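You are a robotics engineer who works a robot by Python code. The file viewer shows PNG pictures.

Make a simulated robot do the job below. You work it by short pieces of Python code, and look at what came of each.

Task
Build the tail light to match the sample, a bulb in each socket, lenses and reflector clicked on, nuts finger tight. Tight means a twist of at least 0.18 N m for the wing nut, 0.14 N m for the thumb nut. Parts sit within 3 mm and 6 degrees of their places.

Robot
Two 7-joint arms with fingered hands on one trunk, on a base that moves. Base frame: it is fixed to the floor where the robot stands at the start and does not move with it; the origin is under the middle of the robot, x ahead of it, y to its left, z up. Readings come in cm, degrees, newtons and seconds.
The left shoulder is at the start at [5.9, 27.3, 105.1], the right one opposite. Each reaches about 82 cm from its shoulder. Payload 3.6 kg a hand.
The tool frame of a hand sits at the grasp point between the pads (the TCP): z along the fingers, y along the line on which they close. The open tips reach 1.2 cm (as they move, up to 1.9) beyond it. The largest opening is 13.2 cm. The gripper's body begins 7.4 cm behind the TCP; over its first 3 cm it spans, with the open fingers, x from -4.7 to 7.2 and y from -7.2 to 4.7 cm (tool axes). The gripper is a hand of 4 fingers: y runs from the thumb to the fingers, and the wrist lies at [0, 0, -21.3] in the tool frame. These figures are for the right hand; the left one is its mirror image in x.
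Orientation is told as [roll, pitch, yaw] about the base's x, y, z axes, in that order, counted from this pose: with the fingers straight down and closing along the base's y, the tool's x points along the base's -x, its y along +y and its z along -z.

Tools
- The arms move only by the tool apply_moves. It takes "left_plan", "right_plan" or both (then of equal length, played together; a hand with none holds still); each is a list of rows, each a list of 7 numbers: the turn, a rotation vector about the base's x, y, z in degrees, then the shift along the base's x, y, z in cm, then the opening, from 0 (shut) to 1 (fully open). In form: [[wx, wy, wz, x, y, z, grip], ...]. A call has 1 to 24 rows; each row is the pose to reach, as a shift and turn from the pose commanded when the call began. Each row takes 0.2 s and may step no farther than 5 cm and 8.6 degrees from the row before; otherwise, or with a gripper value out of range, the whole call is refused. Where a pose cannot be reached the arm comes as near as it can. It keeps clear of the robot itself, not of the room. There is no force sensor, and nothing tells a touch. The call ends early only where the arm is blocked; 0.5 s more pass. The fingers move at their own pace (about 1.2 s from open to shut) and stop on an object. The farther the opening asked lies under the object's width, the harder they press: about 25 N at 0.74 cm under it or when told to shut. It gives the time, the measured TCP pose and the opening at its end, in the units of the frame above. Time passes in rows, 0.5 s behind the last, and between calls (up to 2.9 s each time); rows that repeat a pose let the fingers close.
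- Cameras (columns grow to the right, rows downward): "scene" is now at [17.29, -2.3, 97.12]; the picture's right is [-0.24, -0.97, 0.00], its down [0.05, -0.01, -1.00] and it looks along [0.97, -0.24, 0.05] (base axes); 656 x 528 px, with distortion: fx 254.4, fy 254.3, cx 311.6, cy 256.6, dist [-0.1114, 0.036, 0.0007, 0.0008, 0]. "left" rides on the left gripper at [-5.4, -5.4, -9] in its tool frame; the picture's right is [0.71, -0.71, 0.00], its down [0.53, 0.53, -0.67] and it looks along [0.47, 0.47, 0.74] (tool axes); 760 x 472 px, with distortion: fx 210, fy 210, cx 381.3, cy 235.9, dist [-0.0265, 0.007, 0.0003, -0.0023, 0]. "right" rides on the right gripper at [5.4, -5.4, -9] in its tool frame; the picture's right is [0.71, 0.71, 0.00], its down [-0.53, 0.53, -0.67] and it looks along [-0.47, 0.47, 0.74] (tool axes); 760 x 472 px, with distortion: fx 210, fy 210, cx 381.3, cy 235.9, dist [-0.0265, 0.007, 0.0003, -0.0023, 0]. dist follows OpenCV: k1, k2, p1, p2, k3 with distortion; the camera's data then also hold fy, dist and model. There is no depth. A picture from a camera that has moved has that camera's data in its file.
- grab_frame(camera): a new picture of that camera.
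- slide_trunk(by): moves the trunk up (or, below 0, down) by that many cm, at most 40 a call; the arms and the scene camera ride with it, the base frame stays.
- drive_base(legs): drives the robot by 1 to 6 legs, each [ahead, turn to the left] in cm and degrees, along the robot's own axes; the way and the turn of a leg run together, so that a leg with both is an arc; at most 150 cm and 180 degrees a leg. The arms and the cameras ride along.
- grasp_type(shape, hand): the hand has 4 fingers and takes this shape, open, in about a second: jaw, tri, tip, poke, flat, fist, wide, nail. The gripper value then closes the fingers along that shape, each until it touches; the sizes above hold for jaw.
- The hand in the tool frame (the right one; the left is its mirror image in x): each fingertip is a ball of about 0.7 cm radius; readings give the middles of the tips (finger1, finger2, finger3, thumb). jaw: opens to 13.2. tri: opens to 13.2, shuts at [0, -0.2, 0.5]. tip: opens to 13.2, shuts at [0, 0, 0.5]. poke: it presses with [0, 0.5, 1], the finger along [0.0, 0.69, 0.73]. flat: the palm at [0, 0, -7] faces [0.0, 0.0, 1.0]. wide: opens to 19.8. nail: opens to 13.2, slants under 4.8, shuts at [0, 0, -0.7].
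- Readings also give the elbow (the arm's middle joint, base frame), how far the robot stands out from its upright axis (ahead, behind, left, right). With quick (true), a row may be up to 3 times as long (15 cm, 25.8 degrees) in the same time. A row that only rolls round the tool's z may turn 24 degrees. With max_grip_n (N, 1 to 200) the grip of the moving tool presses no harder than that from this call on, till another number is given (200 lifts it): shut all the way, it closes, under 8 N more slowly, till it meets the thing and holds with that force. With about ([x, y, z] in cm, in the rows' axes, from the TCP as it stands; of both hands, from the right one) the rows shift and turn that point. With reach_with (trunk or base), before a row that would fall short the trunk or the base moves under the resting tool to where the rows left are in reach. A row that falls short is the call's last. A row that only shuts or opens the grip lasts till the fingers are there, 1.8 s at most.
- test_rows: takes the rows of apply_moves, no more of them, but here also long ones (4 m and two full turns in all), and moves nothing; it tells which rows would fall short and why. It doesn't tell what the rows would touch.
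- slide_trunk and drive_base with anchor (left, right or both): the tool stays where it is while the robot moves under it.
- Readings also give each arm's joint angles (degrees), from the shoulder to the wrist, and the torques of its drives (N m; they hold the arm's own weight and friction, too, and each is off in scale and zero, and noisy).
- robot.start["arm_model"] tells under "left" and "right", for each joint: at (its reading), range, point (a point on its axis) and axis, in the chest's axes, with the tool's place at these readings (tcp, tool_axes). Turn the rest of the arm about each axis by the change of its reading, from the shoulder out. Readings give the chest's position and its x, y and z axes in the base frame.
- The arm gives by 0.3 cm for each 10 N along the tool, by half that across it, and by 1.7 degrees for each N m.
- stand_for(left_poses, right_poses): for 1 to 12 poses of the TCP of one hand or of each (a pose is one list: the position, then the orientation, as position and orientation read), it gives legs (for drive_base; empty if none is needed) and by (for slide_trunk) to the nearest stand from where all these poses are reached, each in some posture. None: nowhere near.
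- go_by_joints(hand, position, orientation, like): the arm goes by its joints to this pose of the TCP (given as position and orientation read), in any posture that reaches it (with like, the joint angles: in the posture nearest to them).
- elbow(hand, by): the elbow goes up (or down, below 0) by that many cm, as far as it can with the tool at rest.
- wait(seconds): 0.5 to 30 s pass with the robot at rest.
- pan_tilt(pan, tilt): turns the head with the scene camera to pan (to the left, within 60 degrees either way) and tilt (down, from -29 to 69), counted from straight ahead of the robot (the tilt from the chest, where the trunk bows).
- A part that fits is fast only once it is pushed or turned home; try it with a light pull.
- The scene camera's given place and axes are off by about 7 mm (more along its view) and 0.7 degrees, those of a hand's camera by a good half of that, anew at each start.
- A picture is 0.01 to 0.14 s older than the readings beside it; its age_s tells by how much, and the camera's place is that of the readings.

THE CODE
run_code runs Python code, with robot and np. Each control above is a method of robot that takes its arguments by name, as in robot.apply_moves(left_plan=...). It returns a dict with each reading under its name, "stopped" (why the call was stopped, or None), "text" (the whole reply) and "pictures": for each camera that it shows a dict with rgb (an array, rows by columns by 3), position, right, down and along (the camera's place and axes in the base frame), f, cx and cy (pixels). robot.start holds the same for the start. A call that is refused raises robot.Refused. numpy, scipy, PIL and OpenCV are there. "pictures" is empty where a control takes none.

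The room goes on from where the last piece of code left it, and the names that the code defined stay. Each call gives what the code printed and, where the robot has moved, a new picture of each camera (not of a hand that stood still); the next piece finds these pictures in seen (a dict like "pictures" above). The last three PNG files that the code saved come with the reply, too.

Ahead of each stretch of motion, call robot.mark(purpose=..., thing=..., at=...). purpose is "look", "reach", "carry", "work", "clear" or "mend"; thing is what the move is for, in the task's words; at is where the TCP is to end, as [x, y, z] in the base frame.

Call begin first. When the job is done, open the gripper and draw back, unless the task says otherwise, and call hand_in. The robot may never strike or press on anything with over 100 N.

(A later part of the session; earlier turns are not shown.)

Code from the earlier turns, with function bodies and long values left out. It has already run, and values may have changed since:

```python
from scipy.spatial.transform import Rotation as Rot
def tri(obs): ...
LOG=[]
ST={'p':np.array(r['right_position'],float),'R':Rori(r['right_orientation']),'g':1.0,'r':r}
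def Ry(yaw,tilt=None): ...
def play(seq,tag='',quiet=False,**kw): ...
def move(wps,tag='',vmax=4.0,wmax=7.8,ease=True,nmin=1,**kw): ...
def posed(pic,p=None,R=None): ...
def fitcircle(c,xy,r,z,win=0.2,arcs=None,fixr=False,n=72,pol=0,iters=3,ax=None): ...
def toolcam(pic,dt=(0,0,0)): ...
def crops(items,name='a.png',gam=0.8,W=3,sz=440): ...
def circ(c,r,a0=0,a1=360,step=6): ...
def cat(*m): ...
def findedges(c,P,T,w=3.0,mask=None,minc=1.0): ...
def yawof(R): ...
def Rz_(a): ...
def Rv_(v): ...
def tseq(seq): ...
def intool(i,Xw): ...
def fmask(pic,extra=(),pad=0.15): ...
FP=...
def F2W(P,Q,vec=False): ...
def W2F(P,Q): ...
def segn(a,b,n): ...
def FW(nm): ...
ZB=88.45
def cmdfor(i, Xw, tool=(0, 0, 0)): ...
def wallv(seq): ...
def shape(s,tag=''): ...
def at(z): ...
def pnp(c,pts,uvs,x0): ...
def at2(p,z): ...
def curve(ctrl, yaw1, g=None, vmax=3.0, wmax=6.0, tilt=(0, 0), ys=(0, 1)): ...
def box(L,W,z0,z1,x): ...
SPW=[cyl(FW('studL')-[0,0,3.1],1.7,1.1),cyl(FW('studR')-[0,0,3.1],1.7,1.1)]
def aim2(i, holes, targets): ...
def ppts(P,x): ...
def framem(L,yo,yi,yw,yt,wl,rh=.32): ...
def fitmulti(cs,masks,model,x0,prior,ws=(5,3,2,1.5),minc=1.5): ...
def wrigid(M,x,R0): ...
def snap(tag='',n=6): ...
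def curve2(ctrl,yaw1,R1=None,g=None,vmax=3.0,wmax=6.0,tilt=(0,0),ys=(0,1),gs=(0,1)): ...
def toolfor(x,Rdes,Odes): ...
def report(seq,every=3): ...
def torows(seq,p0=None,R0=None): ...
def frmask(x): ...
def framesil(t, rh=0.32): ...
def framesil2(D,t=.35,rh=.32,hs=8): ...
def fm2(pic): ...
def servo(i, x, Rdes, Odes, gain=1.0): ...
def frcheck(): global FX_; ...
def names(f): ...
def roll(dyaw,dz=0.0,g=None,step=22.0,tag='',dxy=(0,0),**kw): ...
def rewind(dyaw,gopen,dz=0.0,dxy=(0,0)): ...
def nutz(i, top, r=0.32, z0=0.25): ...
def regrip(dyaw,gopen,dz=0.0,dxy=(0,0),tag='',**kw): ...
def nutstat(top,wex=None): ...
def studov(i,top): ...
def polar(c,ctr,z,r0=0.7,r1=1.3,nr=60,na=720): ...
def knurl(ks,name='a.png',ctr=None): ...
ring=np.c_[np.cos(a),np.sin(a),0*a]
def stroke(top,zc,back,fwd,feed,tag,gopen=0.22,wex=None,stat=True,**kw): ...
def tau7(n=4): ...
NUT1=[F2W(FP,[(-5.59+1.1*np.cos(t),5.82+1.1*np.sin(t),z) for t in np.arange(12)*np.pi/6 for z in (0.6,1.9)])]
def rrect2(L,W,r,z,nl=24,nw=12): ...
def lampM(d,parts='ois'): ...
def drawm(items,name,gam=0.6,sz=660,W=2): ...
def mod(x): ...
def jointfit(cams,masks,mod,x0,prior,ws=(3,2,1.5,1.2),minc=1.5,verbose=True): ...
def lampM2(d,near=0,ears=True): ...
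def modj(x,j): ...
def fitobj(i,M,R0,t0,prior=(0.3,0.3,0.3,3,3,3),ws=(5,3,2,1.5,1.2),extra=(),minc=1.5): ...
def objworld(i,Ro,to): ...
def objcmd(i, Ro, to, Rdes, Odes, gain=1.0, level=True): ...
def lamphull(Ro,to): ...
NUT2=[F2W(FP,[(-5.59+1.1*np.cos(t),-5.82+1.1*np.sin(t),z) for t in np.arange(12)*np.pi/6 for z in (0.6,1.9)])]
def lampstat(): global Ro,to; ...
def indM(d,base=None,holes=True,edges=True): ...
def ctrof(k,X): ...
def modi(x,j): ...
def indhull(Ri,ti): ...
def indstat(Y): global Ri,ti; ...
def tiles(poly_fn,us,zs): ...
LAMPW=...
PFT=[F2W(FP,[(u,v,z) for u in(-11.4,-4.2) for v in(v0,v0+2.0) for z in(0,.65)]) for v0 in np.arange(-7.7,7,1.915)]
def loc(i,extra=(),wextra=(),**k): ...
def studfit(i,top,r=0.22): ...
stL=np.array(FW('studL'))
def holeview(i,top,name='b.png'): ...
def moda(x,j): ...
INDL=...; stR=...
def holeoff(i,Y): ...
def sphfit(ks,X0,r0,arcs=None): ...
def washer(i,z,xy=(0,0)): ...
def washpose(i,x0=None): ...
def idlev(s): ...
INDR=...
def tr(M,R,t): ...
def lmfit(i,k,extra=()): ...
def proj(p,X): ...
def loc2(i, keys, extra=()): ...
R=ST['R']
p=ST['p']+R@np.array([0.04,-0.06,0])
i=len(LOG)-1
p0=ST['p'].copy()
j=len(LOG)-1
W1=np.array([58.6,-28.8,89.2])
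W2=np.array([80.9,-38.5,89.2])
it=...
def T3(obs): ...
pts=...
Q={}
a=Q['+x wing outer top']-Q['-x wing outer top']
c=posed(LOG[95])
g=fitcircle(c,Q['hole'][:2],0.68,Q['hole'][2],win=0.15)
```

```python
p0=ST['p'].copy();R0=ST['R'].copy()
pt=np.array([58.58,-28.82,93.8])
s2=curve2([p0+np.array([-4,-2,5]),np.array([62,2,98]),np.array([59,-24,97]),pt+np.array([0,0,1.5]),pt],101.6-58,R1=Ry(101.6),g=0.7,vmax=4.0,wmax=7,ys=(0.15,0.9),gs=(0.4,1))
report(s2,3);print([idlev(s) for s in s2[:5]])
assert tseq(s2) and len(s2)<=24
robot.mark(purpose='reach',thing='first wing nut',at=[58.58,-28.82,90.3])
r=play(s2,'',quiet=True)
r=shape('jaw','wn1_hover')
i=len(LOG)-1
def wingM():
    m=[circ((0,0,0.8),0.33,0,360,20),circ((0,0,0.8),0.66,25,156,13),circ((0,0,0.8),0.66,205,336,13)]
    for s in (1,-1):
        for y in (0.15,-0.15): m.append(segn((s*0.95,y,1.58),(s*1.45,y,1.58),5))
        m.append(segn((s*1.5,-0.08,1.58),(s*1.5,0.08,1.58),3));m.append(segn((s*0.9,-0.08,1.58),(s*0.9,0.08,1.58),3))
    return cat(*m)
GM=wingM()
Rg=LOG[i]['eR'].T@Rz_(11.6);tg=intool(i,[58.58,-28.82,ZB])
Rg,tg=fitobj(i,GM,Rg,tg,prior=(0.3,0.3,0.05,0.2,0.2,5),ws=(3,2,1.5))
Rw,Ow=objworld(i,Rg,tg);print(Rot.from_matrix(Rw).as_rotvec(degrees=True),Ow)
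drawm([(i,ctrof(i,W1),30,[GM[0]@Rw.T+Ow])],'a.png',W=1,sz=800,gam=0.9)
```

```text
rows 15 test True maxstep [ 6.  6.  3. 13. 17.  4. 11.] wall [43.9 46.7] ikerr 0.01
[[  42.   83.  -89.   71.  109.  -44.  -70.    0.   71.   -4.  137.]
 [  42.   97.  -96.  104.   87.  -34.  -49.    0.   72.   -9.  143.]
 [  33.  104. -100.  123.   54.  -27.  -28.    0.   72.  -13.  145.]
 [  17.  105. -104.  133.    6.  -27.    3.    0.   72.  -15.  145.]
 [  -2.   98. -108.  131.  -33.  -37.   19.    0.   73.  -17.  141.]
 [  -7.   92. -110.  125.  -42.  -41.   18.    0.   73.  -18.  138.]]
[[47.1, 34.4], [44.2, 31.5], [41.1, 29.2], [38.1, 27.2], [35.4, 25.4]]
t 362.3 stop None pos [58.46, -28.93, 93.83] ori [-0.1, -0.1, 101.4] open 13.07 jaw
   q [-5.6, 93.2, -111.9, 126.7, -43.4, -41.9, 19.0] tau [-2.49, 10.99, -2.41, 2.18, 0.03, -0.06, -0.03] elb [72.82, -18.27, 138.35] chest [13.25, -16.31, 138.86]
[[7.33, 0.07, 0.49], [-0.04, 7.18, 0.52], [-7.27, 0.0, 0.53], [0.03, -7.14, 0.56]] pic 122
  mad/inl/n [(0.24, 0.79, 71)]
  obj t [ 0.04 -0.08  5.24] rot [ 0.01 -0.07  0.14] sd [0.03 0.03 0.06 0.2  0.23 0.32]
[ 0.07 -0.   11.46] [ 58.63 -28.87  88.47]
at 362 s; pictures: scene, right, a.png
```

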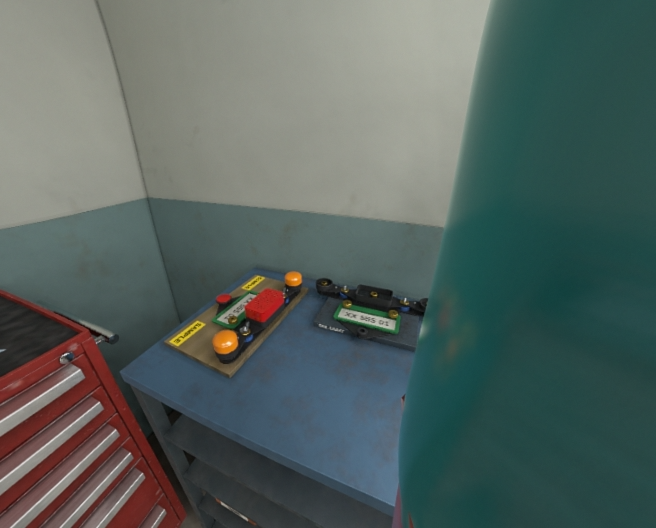

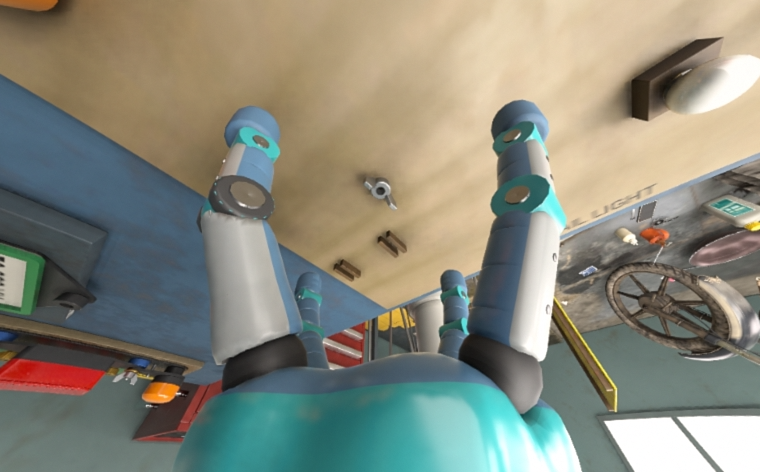

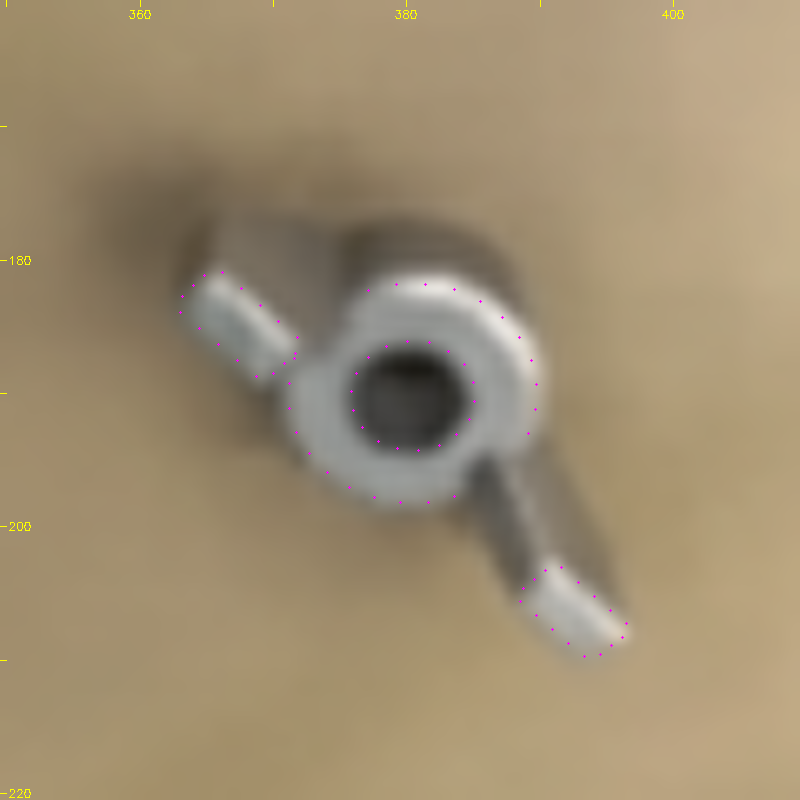

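```python
p=cmdfor(122,Ow,tool=(0,0,1.78));print(p)
R=Rz_(11.46+90-yawof(LOG[122]['eR']))@ST['R'];p0=ST['p'].copy()
seq=[(np.r_[p[:2],z],R,g) for z,g in ((93.5,0.8),(93.0,0.6),(92.4,0.42),(91.7,0.3),(90.9,0.3),(p[2],0.3))]
r=play(seq,'wn1_low',max_grip_n=25)
i=len(LOG)-1;print(r['right_fingertips'])
def wingstat(i,Rg0,tg0,prior=(0.3,0.3,0.05,0.3,0.3,5),name='a.png',ws=(3,2,1.5)):
    c=toolcam(LOG[i])
    def md(x,j): 
        R=Rv_(x[3:6])@Rg0;return (GM[0]@R.T+x[:3],GM[1]@R.T)
    x,sd=jointfit([c],[fmask(LOG[i],pad=-0.1)],md,np.r_[tg0,0,0,0],prior,ws=ws)
    R=Rv_(x[3:6])@Rg0;ax=R[:,0];ang=(np.degrees(np.arctan2(ax[1],ax[0]))+45)%90-45
    print('  wing t',x[:3].round(3),'angle to fingers %.1f'%ang,'tilt',np.degrees(R[:2,2]).round(1),'sd',sd.round(2))
    if name: crops([(LOG[i],(381,222),40,[proj(c,md(x,0)[0])])],name,W=1,sz=700,gam=0.9)
    return R,x[:3].copy()
Rg,tg=wingstat(i,Rg,np.array([0,0,1.78]))
```

```text
[ 58.67 -28.84  90.34]
t 364.0 stop None pos [58.83, -28.89, 90.59] ori [0.0, -0.2, 101.4] open 4.28 jaw
   q [-5.4, 87.5, -110.3, 120.6, -41.0, -41.0, 19.5] tau [-2.96, 10.44, -2.47, 2.41, 0.02, -0.06, -0.05] elb [72.27, -18.38, 135.05] chest [13.25, -16.32, 138.86]
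   err [ 0.16 -0.05  0.25] [ 0.2   0.04 -0.16] pic 123
[[2.88, 0.03, 0.65], [0.02, 2.75, 0.64], [-2.65, -0.02, 0.58], [0.01, -3.0, 0.55]]
  mad/inl/n [(0.25, 0.74, 72)]
  wing t [0.06 0.02 1.79] angle to fingers 0.5 tilt [0.1 0.1] sd [0.03 0.03 0.04 0.33 0.36 0.46]
at 364 s; pictures: scene, right, a.png
```

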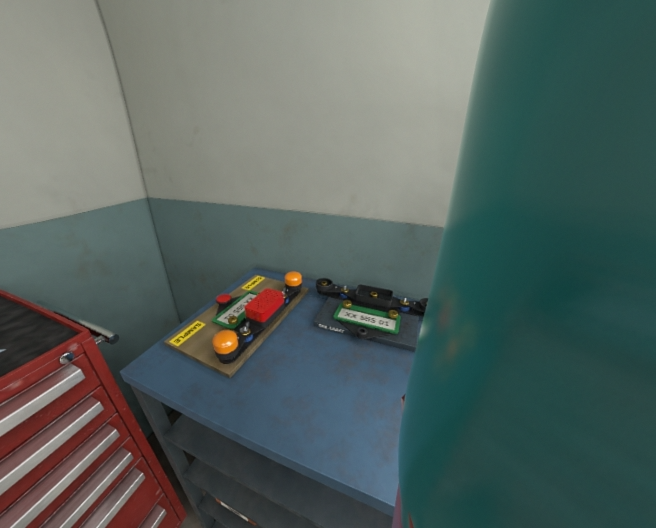

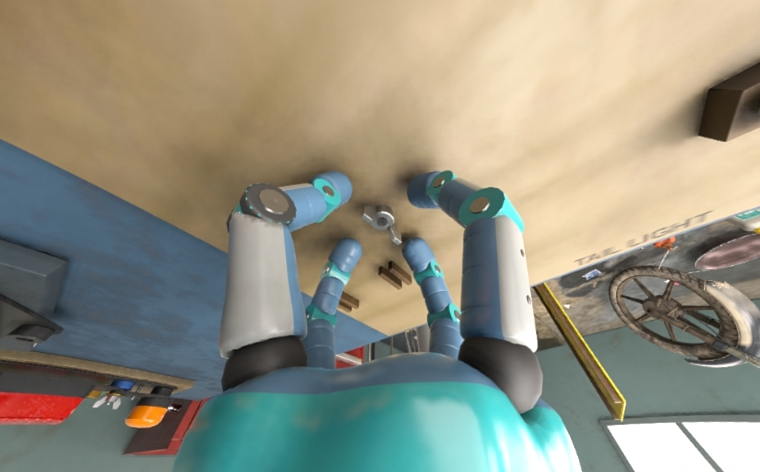

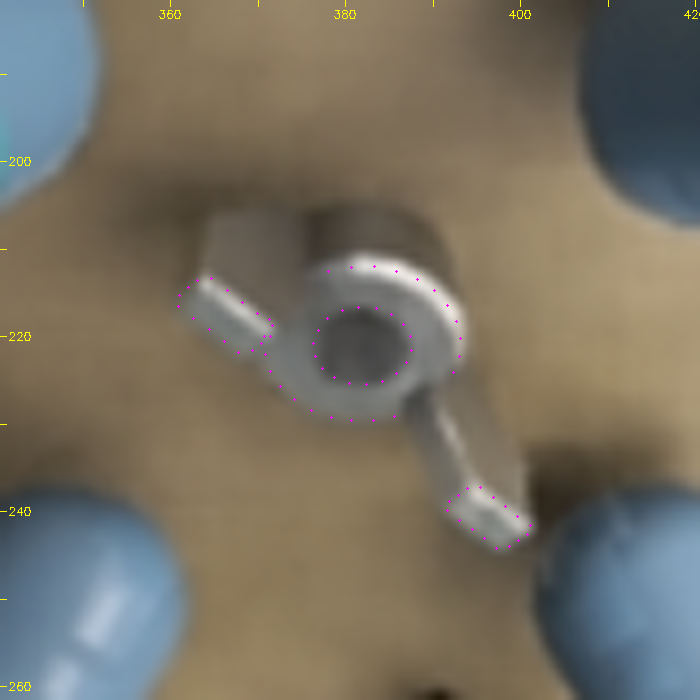

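```python
GW=2.45/13.2
p0=ST['p'].copy();R=ST['R'].copy()
r=play([(p0.copy(),R,GW),(p0.copy(),R,GW)],'wn1_grip')
i=len(LOG)-1;print(r['right_fingertips'])
Rg,tg=wingstat(i,Rg,tg,prior=(0.3,0.1,0.1,2,2,8),name='b.png')
if abs(tg[0])<0.25 and r['right_opening']>2.5:
    robot.mark(purpose='carry',thing='first wing nut',at=[float(stR[0]),float(stR[1]),93.8])
    r=play([(p0+[0,0,dz],R,GW) for dz in (0.4,1.2,2.4)],'wn1_lift')
    i=len(LOG)-1;print(r['right_fingertips'])
    Rg,tg=wingstat(i,Rg,tg,prior=(0.3,0.1,0.2,4,4,8))
```

```text
t 365.1 stop None pos [58.61, -28.88, 90.45] ori [-0.1, -0.1, 101.4] open 2.88 jaw
   q [-5.4, 87.4, -110.4, 120.6, -40.9, -41.2, 19.4] tau [-2.73, 10.37, -2.4, 2.17, 0.02, -0.05, -0.03] elb [72.5, -18.5, 135.13] chest [13.25, -16.31, 138.86]
   err [-0.06 -0.04  0.11] [ 0.12 -0.08 -0.16] pic 124
[[0.46, 0.01, -0.21], [0.04, 1.67, 0.33], [-0.44, -0.02, -0.27], [-0.05, -2.0, 0.38]]
  mad/inl/n [(0.17, 0.65, 17)]
  wing t [0.19 0.14 1.78] angle to fingers -0.5 tilt [ 0.5 -0.1] sd [0.07 0.06 0.1  1.18 1.97 1.36]
t 366.2 stop None pos [58.69, -29.03, 92.99] ori [-0.1, -0.1, 101.5] open 2.76 jaw
   q [-6.3, 91.6, -110.7, 124.7, -42.7, -41.5, 19.1] tau [-2.93, 10.13, -2.28, 1.98, -0.05, 0.0, 0.01] elb [72.55, -18.34, 137.64] chest [13.24, -16.32, 138.86]
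   err [ 0.02 -0.19  0.25] [ 0.12 -0.08 -0.06] pic 125
[[0.43, -0.04, -0.06], [-0.04, 1.69, 0.39], [-0.42, 0.04, -0.11], [-0.01, -2.16, 0.38]]
  mad/inl/n [(0.41, 0.62, 21)]
  wing t [0.02 0.11 1.77] angle to fingers -17.0 tilt [16.  -1.1] sd [0.11 0.07 0.14 1.33 5.64 2.88]
at 366 s; pictures: scene, right, b.png, a.png
```

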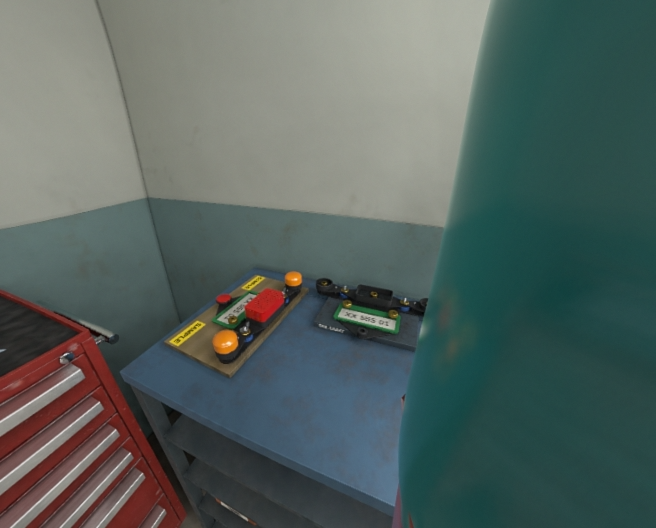

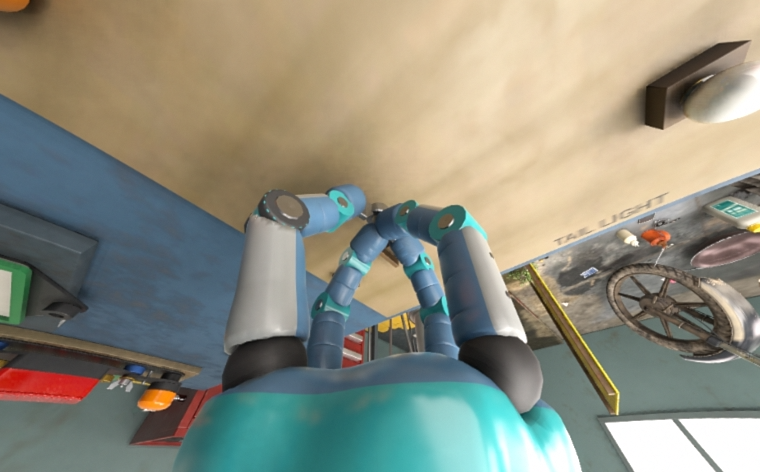

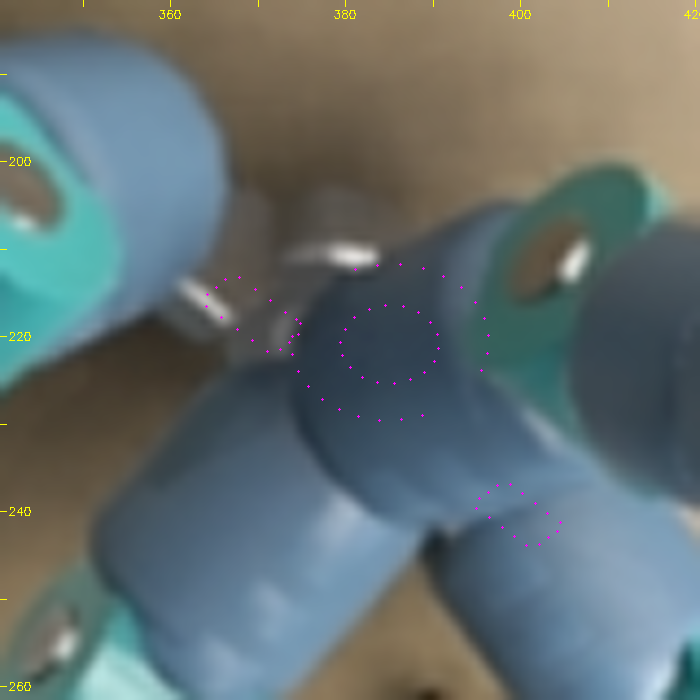

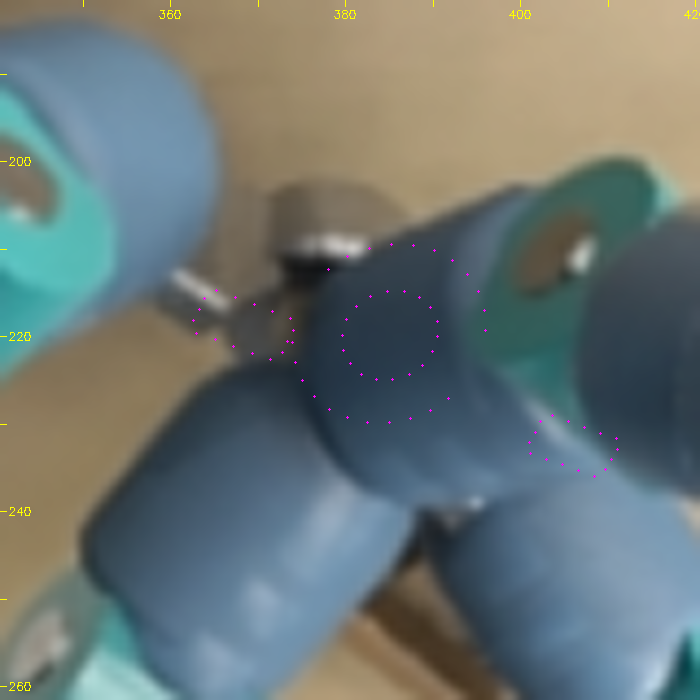

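```python
tg=np.array([0.05,-0.21,1.78]);Rg=LOG[123]['eR'].T@Rz_(11.46)
GH=cat(circ((0,0,0),0.68,0,360,10),circ((0,0,0.8),0.68,0,360,10))
p0=ST['p'].copy();R=ST['R'].copy()
p1=stR+np.array([0,0,1.1])-R@tg
s2=curve2([p0+np.array([1,2,4]),np.array([60,-12,97.5]),np.array([72,0,99]),p1+np.array([0,0,2.5]),p1],0,R1=R,g=GW,vmax=3.2,wmax=6)
report(s2,4)
assert tseq(s2) and len(s2)<=24
r=play(s2,'wn1_over')
i=len(LOG)-1;print(r['right_fingertips'])
WASH=[F2W(FP,[(1.15*np.cos(t),s*8+1.15*np.sin(t),z) for t in np.arange(12)*np.pi/6 for z in (1.7,1.95)]) for s in(1,-1)]
WEX=SPW+PFT+NUT1+NUT2+LAMPW+INDL+INDR+WASH
GHULL=[np.array([(x,y,z) for x in(-0.8,0.8) for y in(-1.8,1.6) for z in(0.1,1.85)])]
loc2(i,['A','L'],GHULL);print(intool(i,stR))
def wingview(ks,name='a.png',top=None,h=32):
    it=[]
    for k in ks:
        c=toolcam(LOG[k]);ov=[proj(c,GM[0]@Rg.T+tg),proj(c,GH[0]@Rg.T+tg)]
        if top is not None and k==ks[-1]: ov.append(studov(k,top))
        it.append((LOG[k],(378,212),h,ov))
    crops(it,name,W=len(it),sz=1320//max(2,len(it)),gam=0.7)
wingview([125,i],top=stR)
```

```text
rows 14 test True maxstep [ 5.  4.  1.  9. 19.  4. 17.] wall [50.5 48. ] ikerr 0.01
[[  -4.   94. -111.  127.  -41.  -40.   17.    0.   73.  -18.  139.]
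 [  16.  107. -108.  132.   -6.  -25.   -9.    0.   72.  -16.  146.]
 [  31.  109. -104.  119.   63.  -19.  -70.    0.   72.  -15.  147.]
 [  35.  101. -100.   91.  116.  -26. -123.    0.   72.  -12.  143.]
 [  34.   99. -100.   87.  120.  -26. -127.    0.   73.  -11.  142.]]
t 369.5 stop None pos [80.98, 0.49, 95.72] ori [0.0, -0.1, 101.4] open 2.73 jaw
   q [32.2, 98.7, -98.1, 86.8, 120.0, -26.5, -127.2] tau [3.98, 12.94, 1.82, -1.13, -0.09, 0.03, 0.01] elb [72.41, -11.19, 142.67] chest [13.09, -16.28, 139.13]
   err [ 0.08 -0.02  0.03] [ 0.1   0.02 -0.16] pic 126
[[0.58, 0.01, -0.12], [-0.04, 1.69, 0.39], [-0.42, 0.04, -0.11], [-0.01, -2.16, 0.38]]
 pic 126 wn1_over [ 0.01 -0.03 -0.   -0.02  0.    0.05] sd [0.02 0.03 0.04] 64 mad 0.24
  loc2 shift [-0.05  0.04 -0.07] sd [0.01 0.   0.01] ep-cmd [ 0.03  0.05 -0.16]
[ 0.1  -0.17  2.72]
at 369 s; pictures: scene, right, a.png
```

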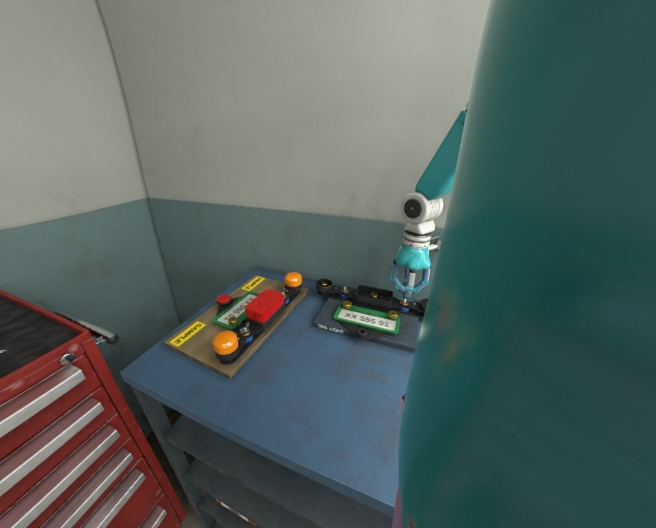

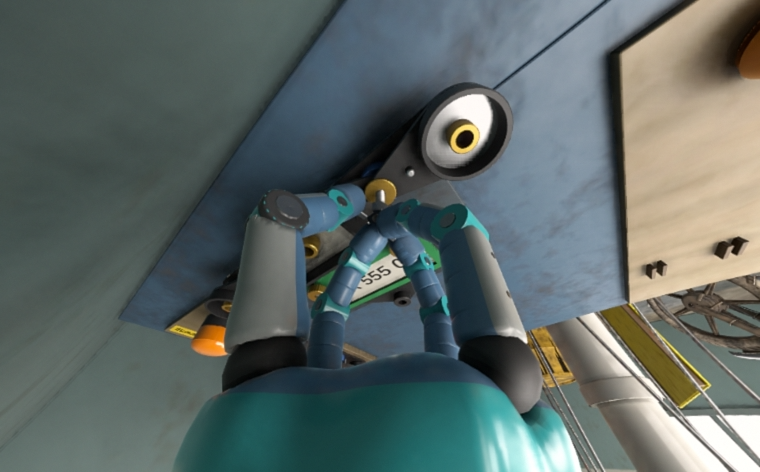

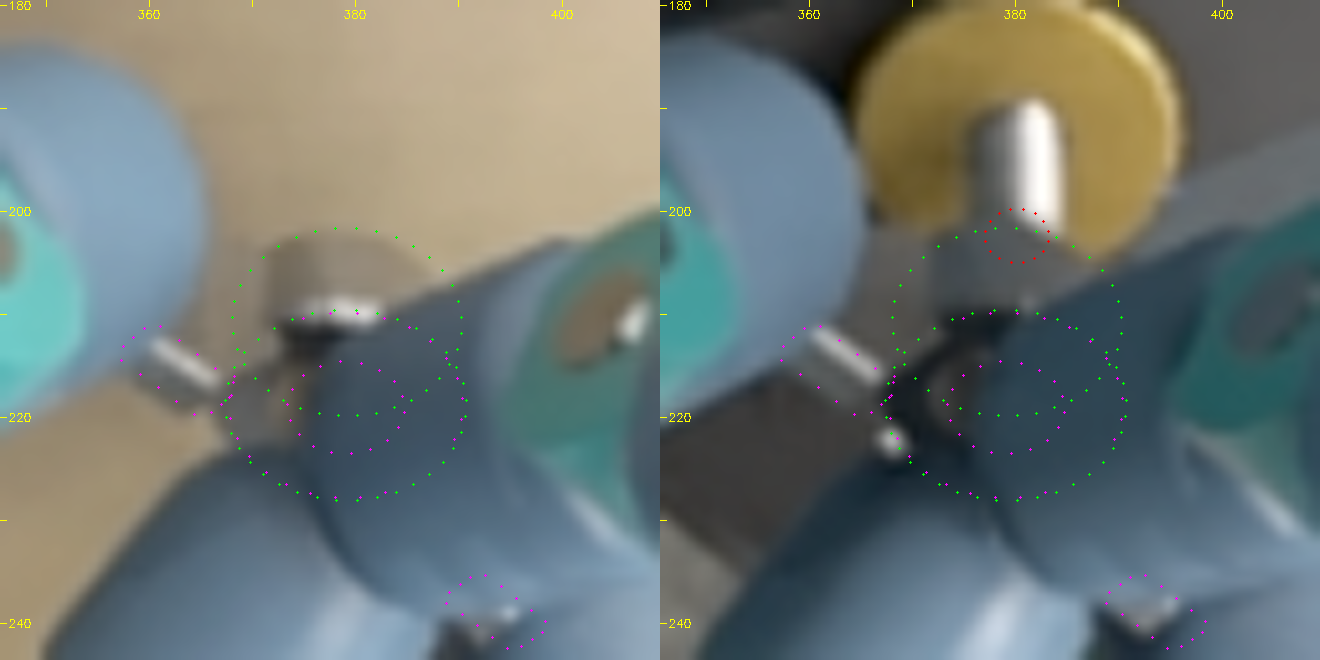

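```python
tg=np.array([0.03,-0.23,1.78])
t=intool(126,stR);d=t-tg;R=ST['R']
p=ST['p']+R@np.array([0.85*d[0],0.85*d[1],d[2]-0.25])
r=move([(p,R,GW)],'wn1_near',vmax=0.4)
i=len(LOG)-1;loc2(i,['A','L'],GHULL);t=intool(i,stR);print(t);d=t-tg
wingview([126,i],top=stR)
if np.hypot(d[0],d[1])<0.12:
    p=ST['p']+R@np.array([0.6*d[0],0.6*d[1],0]);D=d[2]+0.55
    r=play([(p+[0,0,-D*f],R,GW) for f in (0.15,0.35,0.55,0.8,1.0)],'wn1_on')
    j=len(LOG)-1;loc2(j,['A','L'],GHULL);print(intool(j,stR),r['right_fingertips'])
    wingview([i,j],'b.png',top=stR)
```

```text
t 370.5 stop None pos [80.68, 0.39, 95.24] ori [-0.1, -0.1, 101.5] open 2.68 jaw
   q [31.8, 98.0, -98.2, 86.5, 119.8, -25.8, -126.9] tau [3.8, 12.99, 2.0, -1.26, -0.03, -0.04, 0.0] elb [72.45, -11.4, 142.02] chest [13.1, -16.27, 139.13]
   err [-0.18 -0.05  0.24] [ 0.12 -0.08 -0.06] pic 127
 pic 127 wn1_near [ 0.03 -0.03  0.01 -0.    0.01  0.08] sd [0.02 0.03 0.04] 69 mad 0.26
  loc2 shift [-0.07  0.04 -0.06] sd [0.01 0.   0.01] ep-cmd [-0.11  0.   -0.03]
[ 0.02 -0.36  2.16]
at 370 s; pictures: scene, right, a.png
```

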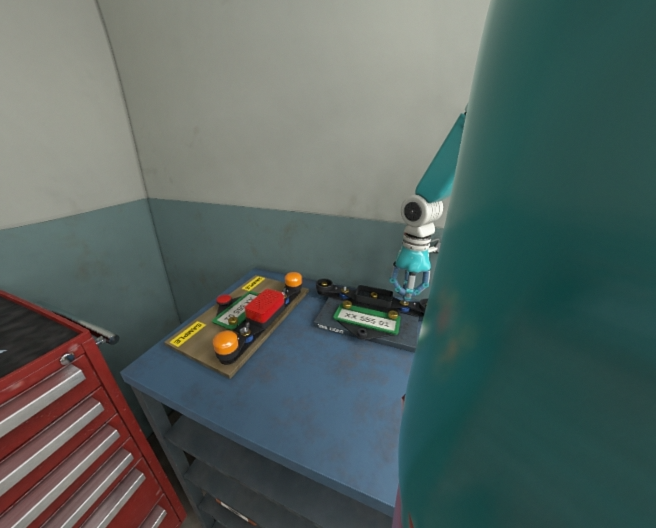

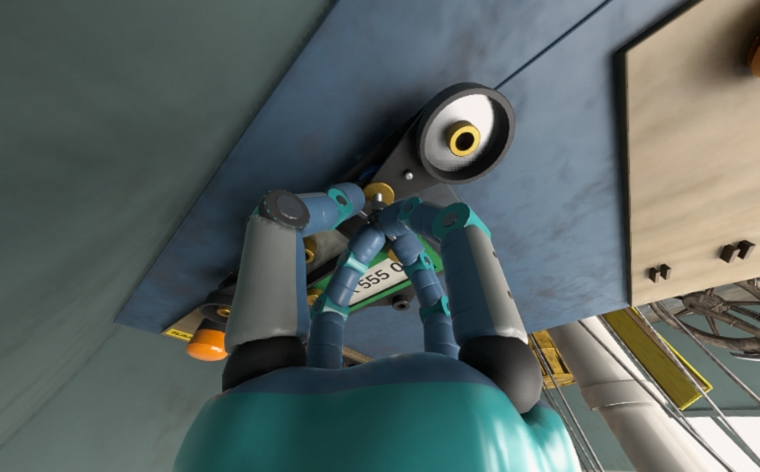

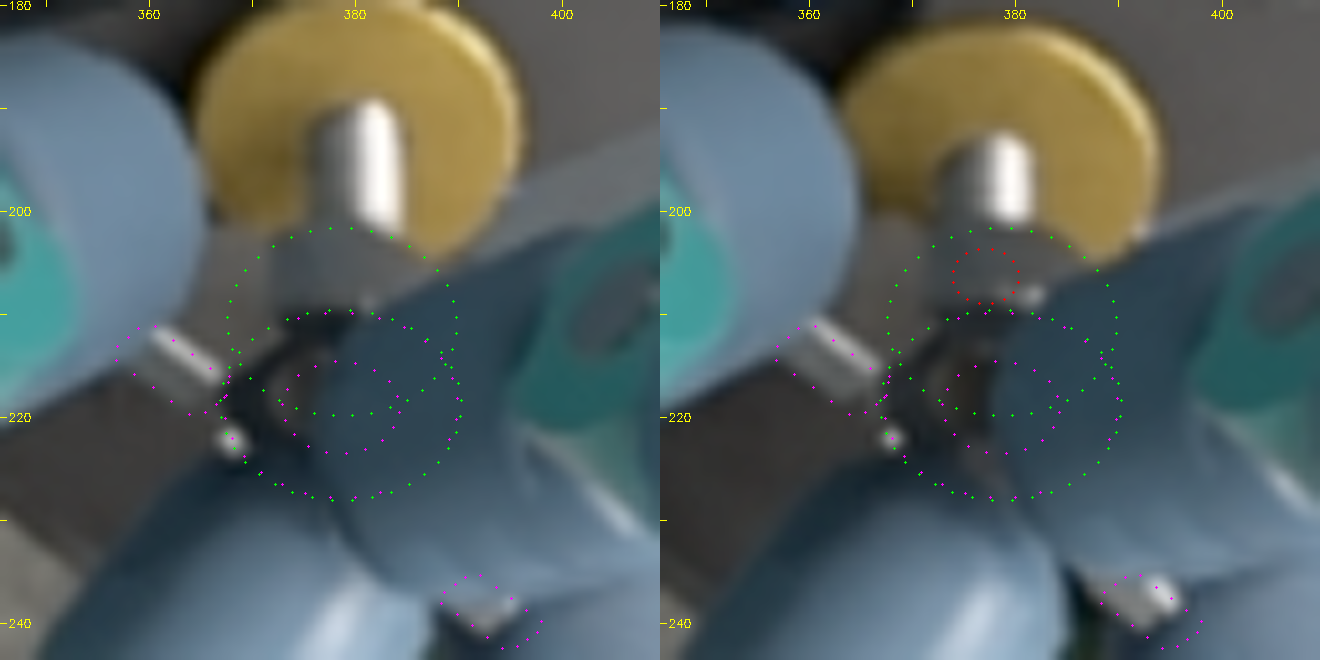

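```python
tg=np.array([0.04,-0.27,1.79])
p=ST['p']+R@np.array([-0.01,-0.06,0]);D=0.37+0.55
r=play([(p+[0,0,-D*f],R,GW) for f in (0.15,0.35,0.55,0.8,1.0)],'wn1_on')
j=len(LOG)-1;loc2(j,['A','L'],GHULL);print(intool(j,stR),r['right_fingertips'])
wingview([127,j],'b.png',top=stR)
```

```text
t 371.9 stop None pos [81.05, 0.24, 94.28] ori [0.0, -0.2, 101.5] open 2.65 jaw
   q [30.8, 96.4, -97.8, 84.8, 120.8, -25.3, -127.9] tau [3.19, 12.64, 2.08, -1.69, -0.01, -0.05, -0.04] elb [72.73, -10.93, 141.07] chest [13.09, -16.27, 139.13]
   err [ 0.13 -0.22  0.2 ] [ 0.2   0.04 -0.06] pic 128
 pic 128 wn1_on [-0.05 -0.04  0.05 -0.01  0.05  0.02] sd [0.02 0.04 0.04] 64 mad 0.30
  loc2 shift [-0.06  0.1  -0.05] sd [0.01 0.   0.01] ep-cmd [-0.04  0.02 -0.01]
[ 0.03 -0.23  1.26] [[0.72, -0.03, -0.08], [-0.04, 1.69, 0.39], [-0.6, 0.07, 0.05], [0.03, -2.24, 0.47]]
at 372 s; pictures: scene, right, b.png
```

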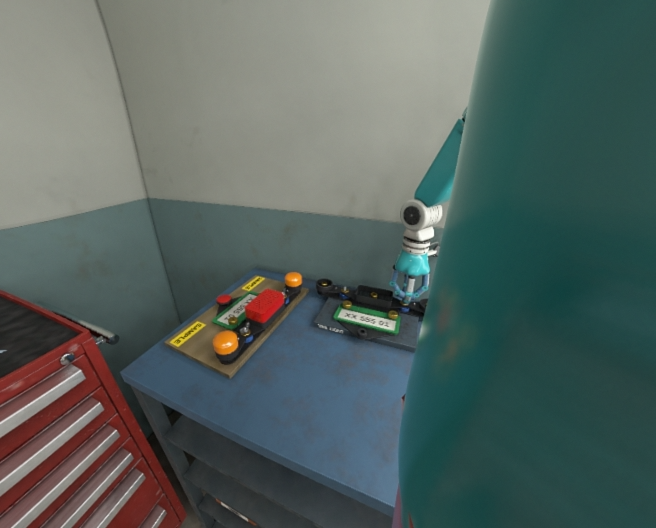

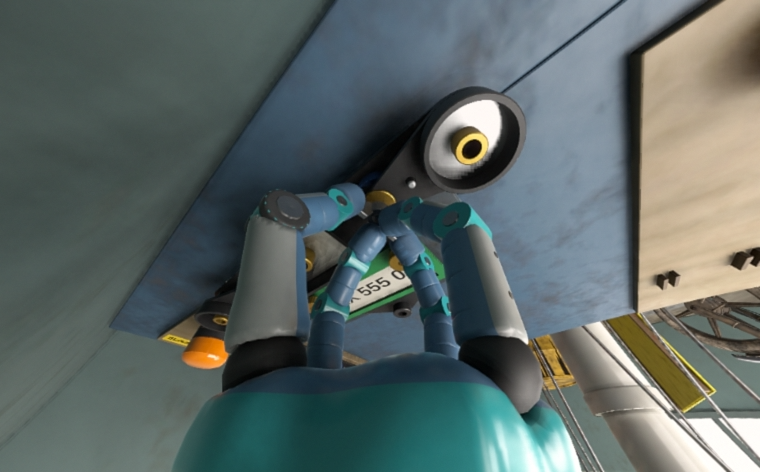

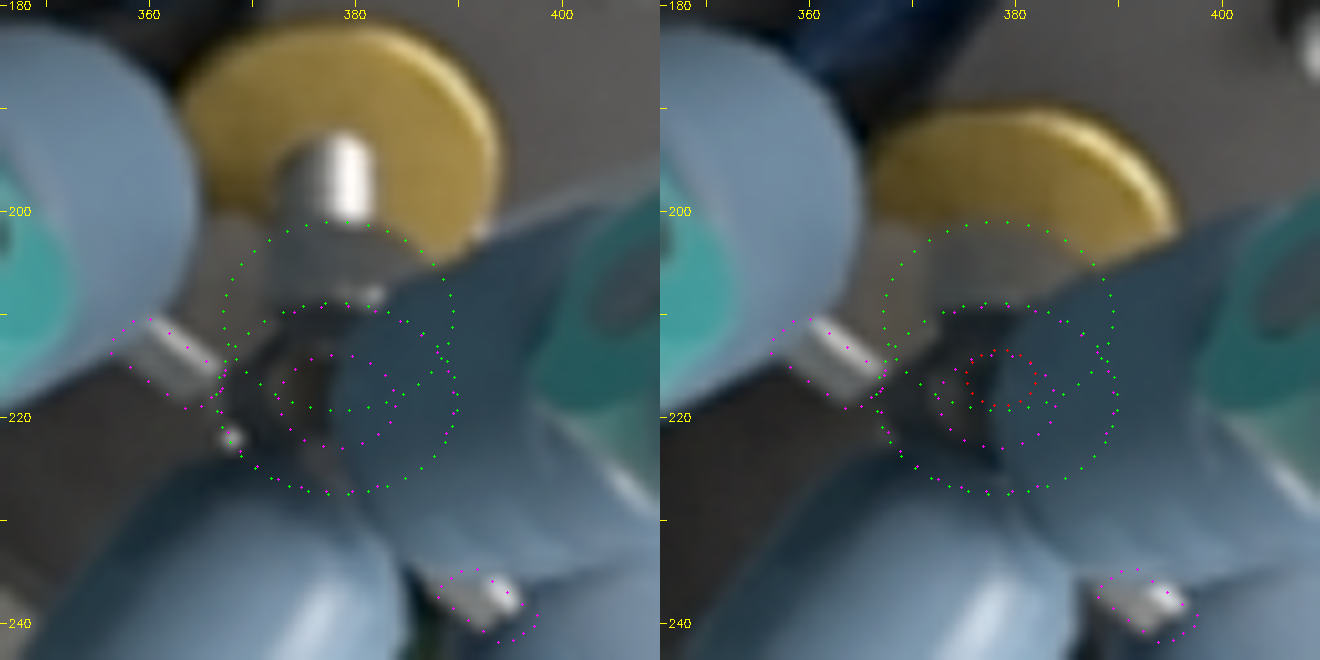

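```python
p=ST['p'].copy()
r=play([(p+[0,0,dz],R,GW) for dz in (-0.12,-0.25)],'wn1_on2')
j=len(LOG)-1;loc2(j,['A','L'],GHULL);print(intool(j,stR),r['right_fingertips'])
wingview([128,j],'b.png',top=stR)
```

```text
t 372.7 stop None pos [80.87, 0.46, 94.12] ori [-0.1, -0.1, 101.4] open 2.64 jaw
   q [30.5, 96.1, -97.7, 84.5, 121.0, -25.1, -128.1] tau [3.45, 13.07, 1.34, -1.83, -0.22, 0.0, 0.01] elb [72.45, -10.69, 140.9] chest [13.07, -16.26, 139.13]
   err [-0.05 -0.    0.29] [ 0.12 -0.08 -0.16] pic 129
 pic 129 wn1_on2 [-0.   -0.07  0.03 -0.01  0.04  0.08] sd [0.02 0.04 0.04] 65 mad 0.38
  loc2 shift [-0.04  0.06 -0.04] sd [0.01 0.   0.01] ep-cmd [-0.03  0.02  0.03]
[ 0.02 -0.22  1.05] [[0.77, -0.03, 0.03], [0.03, 1.68, 0.39], [-0.6, 0.07, 0.05], [0.03, -2.24, 0.47]]
at 373 s; pictures: scene, b.png
```

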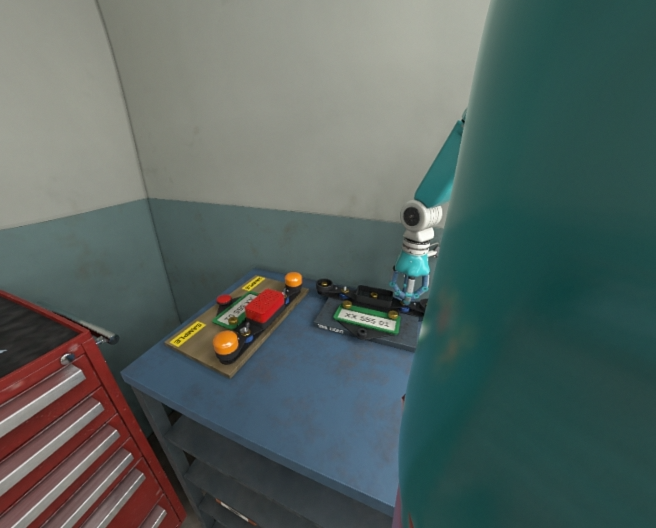

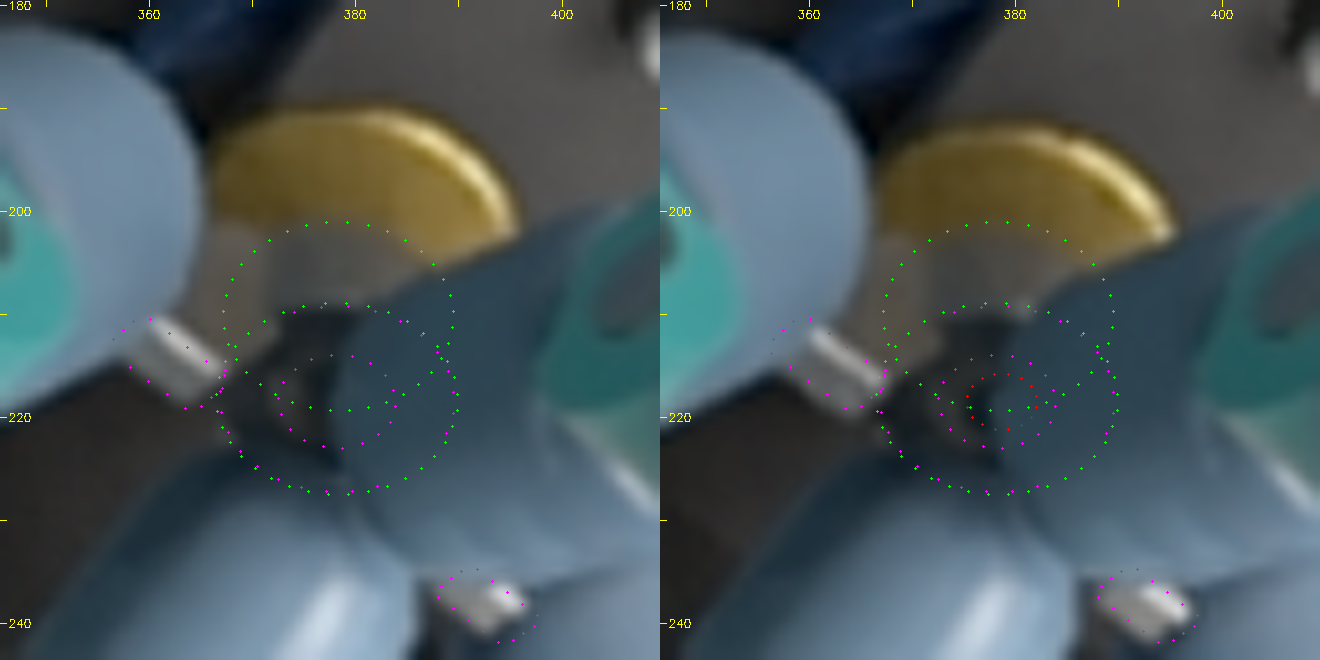

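```python
def rollabout(dyaw,off,dz,g,step=22.5,decay=1.0):
    p=ST['p'].copy();R=ST['R'].copy();n=int(np.ceil(abs(dyaw)/step));c=p+R@np.r_[off,0];out=[]
    for k in range(1,n+1):
        Rk=Rz_(dyaw*k/n)@R;o=np.r_[off,0]*(1-decay*k/n)
        out.append((c-Rk@o+[0,0,dz*k/n],Rk,g))
    return out
robot.mark(purpose='work',thing='first wing nut',at=[float(stR[0]),float(stR[1]),93.4])
seq=rollabout(-274,np.array([0.0,-0.22]),-0.08,GW,step=23)
print(tseq(seq),wallv(seq))
try:
    r=play(seq,'wn1_s1',max_grip_n=12)
except robot.Refused as e:
    print('refused',e)
    seq=rollabout(-274,np.array([0.0,-0.22]),-0.08,GW,step=8.4);r=play(seq,'wn1_s1',max_grip_n=12)
j=len(LOG)-1;loc2(j,['L','N2'],GHULL);print(intool(j,stR),r['right_fingertips'],r["right joints allow a turn about the tool's z of"])
wingview([129,j],'b.png',top=stR)
```

```text
True [50.1  48.33]
t 375.6 stop None pos [81.11, 0.25, 93.99] ori [0.1, 0.0, -172.5] open 2.8 jaw
   q [50.9, 93.6, -124.8, 83.3, 137.3, -20.4, 134.4] tau [5.39, 8.76, 2.76, -1.38, 0.1, 0.34, -0.03] elb [72.03, -7.8, 141.62] chest [13.11, -16.29, 139.08]
   err [-0.03 -0.26  0.24] [-0.1  -0.01 -0.06] pic 130
 pic 130 wn1_s1 [ 0.06 -0.12  0.01 -0.   -0.01  0.12] sd [0.02 0.03 0.03] 72 mad 0.25
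  loc2 shift [-0.02  0.03 -0.05] sd [0.   0.   0.01] ep-cmd [ 0.03 -0.19 -0.04]
[-0.03 -0.19  0.91] [[0.6, 0.0, -0.08], [0.03, 1.68, 0.39], [-0.56, -0.04, -0.07], [0.0, -2.08, 0.36]] [50.0, -320.0]
at 376 s; pictures: scene, right, b.png
```

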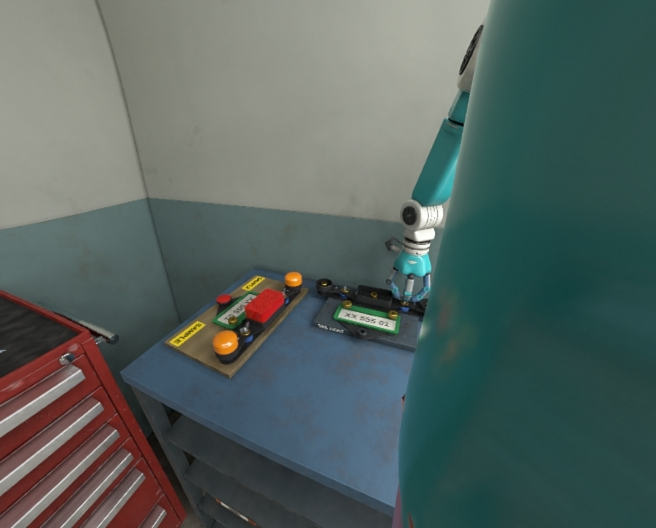

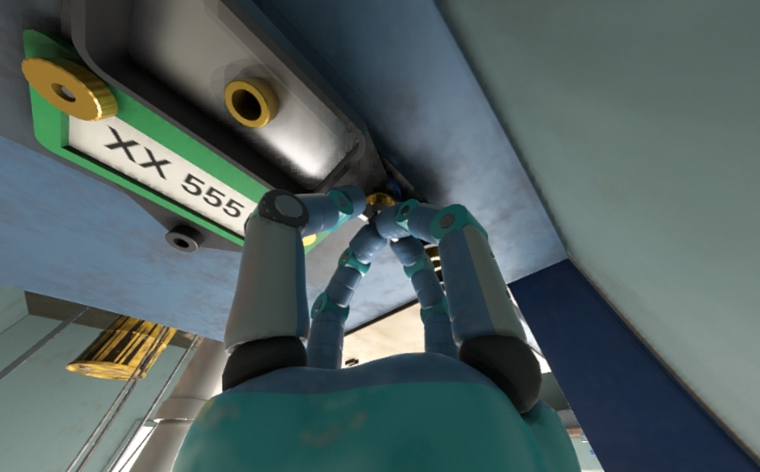

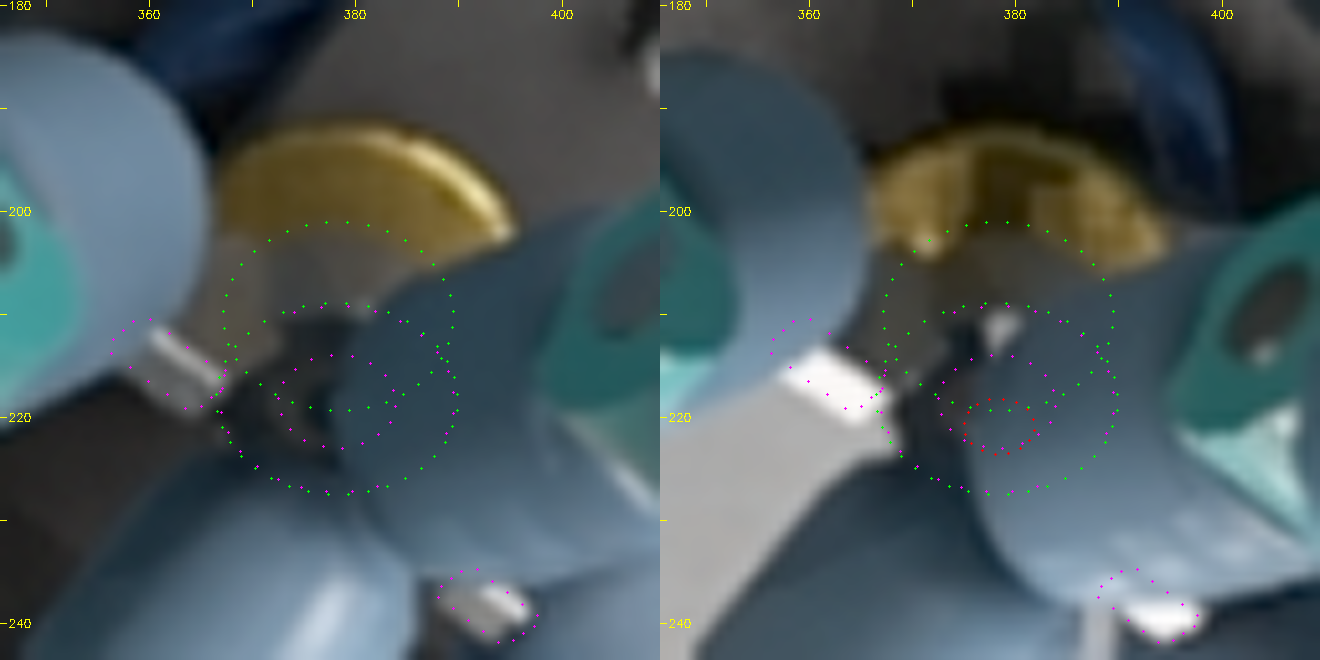

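```python
GC=0.175;GO=0.275
def crank_back(yaw_start,z,xy=None,lift=0.0,tag='',**kw):
    p=ST['p'].copy();R=ST['R'].copy();dy=(yaw_start-yawof(R))%360
    q=np.r_[p[:2] if xy is None else xy,z];n=int(np.ceil(dy/23.5))
    seq=[(p+[0,0,lift],R.copy(),GO)]
    for k in range(1,n+1):
        f=k/n;pk=p+(q-p)*f+[0,0,lift*min(1,(n-k)/3)]
        seq.append((pk,Rz_(dy*f)@R,GO))
    seq.append((q,seq[-1][1].copy(),GC))
    return play(seq,tag,**kw)
def nutpose(i,top,keys,az,Z,name='a.png'):
    # wing nut on its stud: azimuth and height
    loc2(i,keys,[np.array([(1.7*np.cos(t),1.7*np.sin(t),z) for t in np.arange(12)*np.pi/6 for z in (0.1,1.9)])])
    c=posed(LOG[i]);m=fmask(LOG[i],pad=-0.1)
    M=cat(GM,circ((0,0,0),0.0001,0,1,6))
    def md(x,j):
        a=tr(GM,Rz_(x[0]),np.r_[top[:2]+x[2:4],89.69+x[1]])
        return cat(a,circ(np.r_[top[:2]+x[2:4],top[2]],0.22,0,360,20))
    best=None
    for da in (0,-10,10):
        x,sd=jointfit([c],[m],md,[az+da,Z,0,0],[12,0.15,0.04,0.04],ws=(3,2,1.5),verbose=False)
        P,T=md(x,0);E,n,ok,g=findedges(c,P,T,1.2,m,1.5);e=np.abs(((proj(c,P[ok])-E[ok])*n[ok]).sum(1));sc=(e<0.6).sum()
        if best is None or sc>best[0]: best=(sc,x,sd)
    sc,x,sd=best
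    print('  nut az %.1f (finger %.1f behind)  bottom Z %.3f'%(x[0],(yawof(LOG[i]['eR'])-x[0])%90,x[1]),'dxy',x[2:].round(2),'score',sc,'stud in tool',intool(i,top).round(2))
    if name: crops([(LOG[i],(381,222),34,[proj(c,md(x,0)[0])])],name,W=1,sz=600,gam=0.7)
    return x
r=crank_back(41,93.8,tag='wn1_b2',max_grip_n=4)
print(r['right_fingertips'])
x=nutpose(len(LOG)-1,stR,['A','L'],97.5,2.4)
```

```text
t 379.9 stop None pos [81.15, 0.41, 93.94] ori [0.1, 0.1, 41.0] open 2.14 jaw
   q [19.7, 95.6, -84.0, 83.5, 116.5, -27.9, -65.2] tau [3.19, 13.09, 2.29, -1.34, 0.0, -0.08, 0.0] elb [72.57, -12.14, 140.54] chest [13.19, -16.25, 139.25]
   err [ 0.01 -0.1   0.14] [ 0.01  0.14 -0.  ] pic 131
[[1.75, -0.02, 0.48], [0.04, 1.74, 0.48], [-1.82, 0.02, 0.47], [0.02, -1.86, 0.6]]
 pic 131 wn1_b2 [-0.04  0.01 -0.03 -0.05 -0.04 -0.04] sd [0.02 0.01 0.03] 96 mad 0.16
  loc2 shift [ 0.04 -0.02 -0.  ] sd [0.   0.   0.01] ep-cmd [ 0.02 -0.02 -0.08]
  nut az 99.5 (finger 31.5 behind)  bottom Z 2.327 dxy [-0. -0.] score 68 stud in tool [0.02 0.04 0.91]
at 380 s; pictures: scene, right, a.png
```

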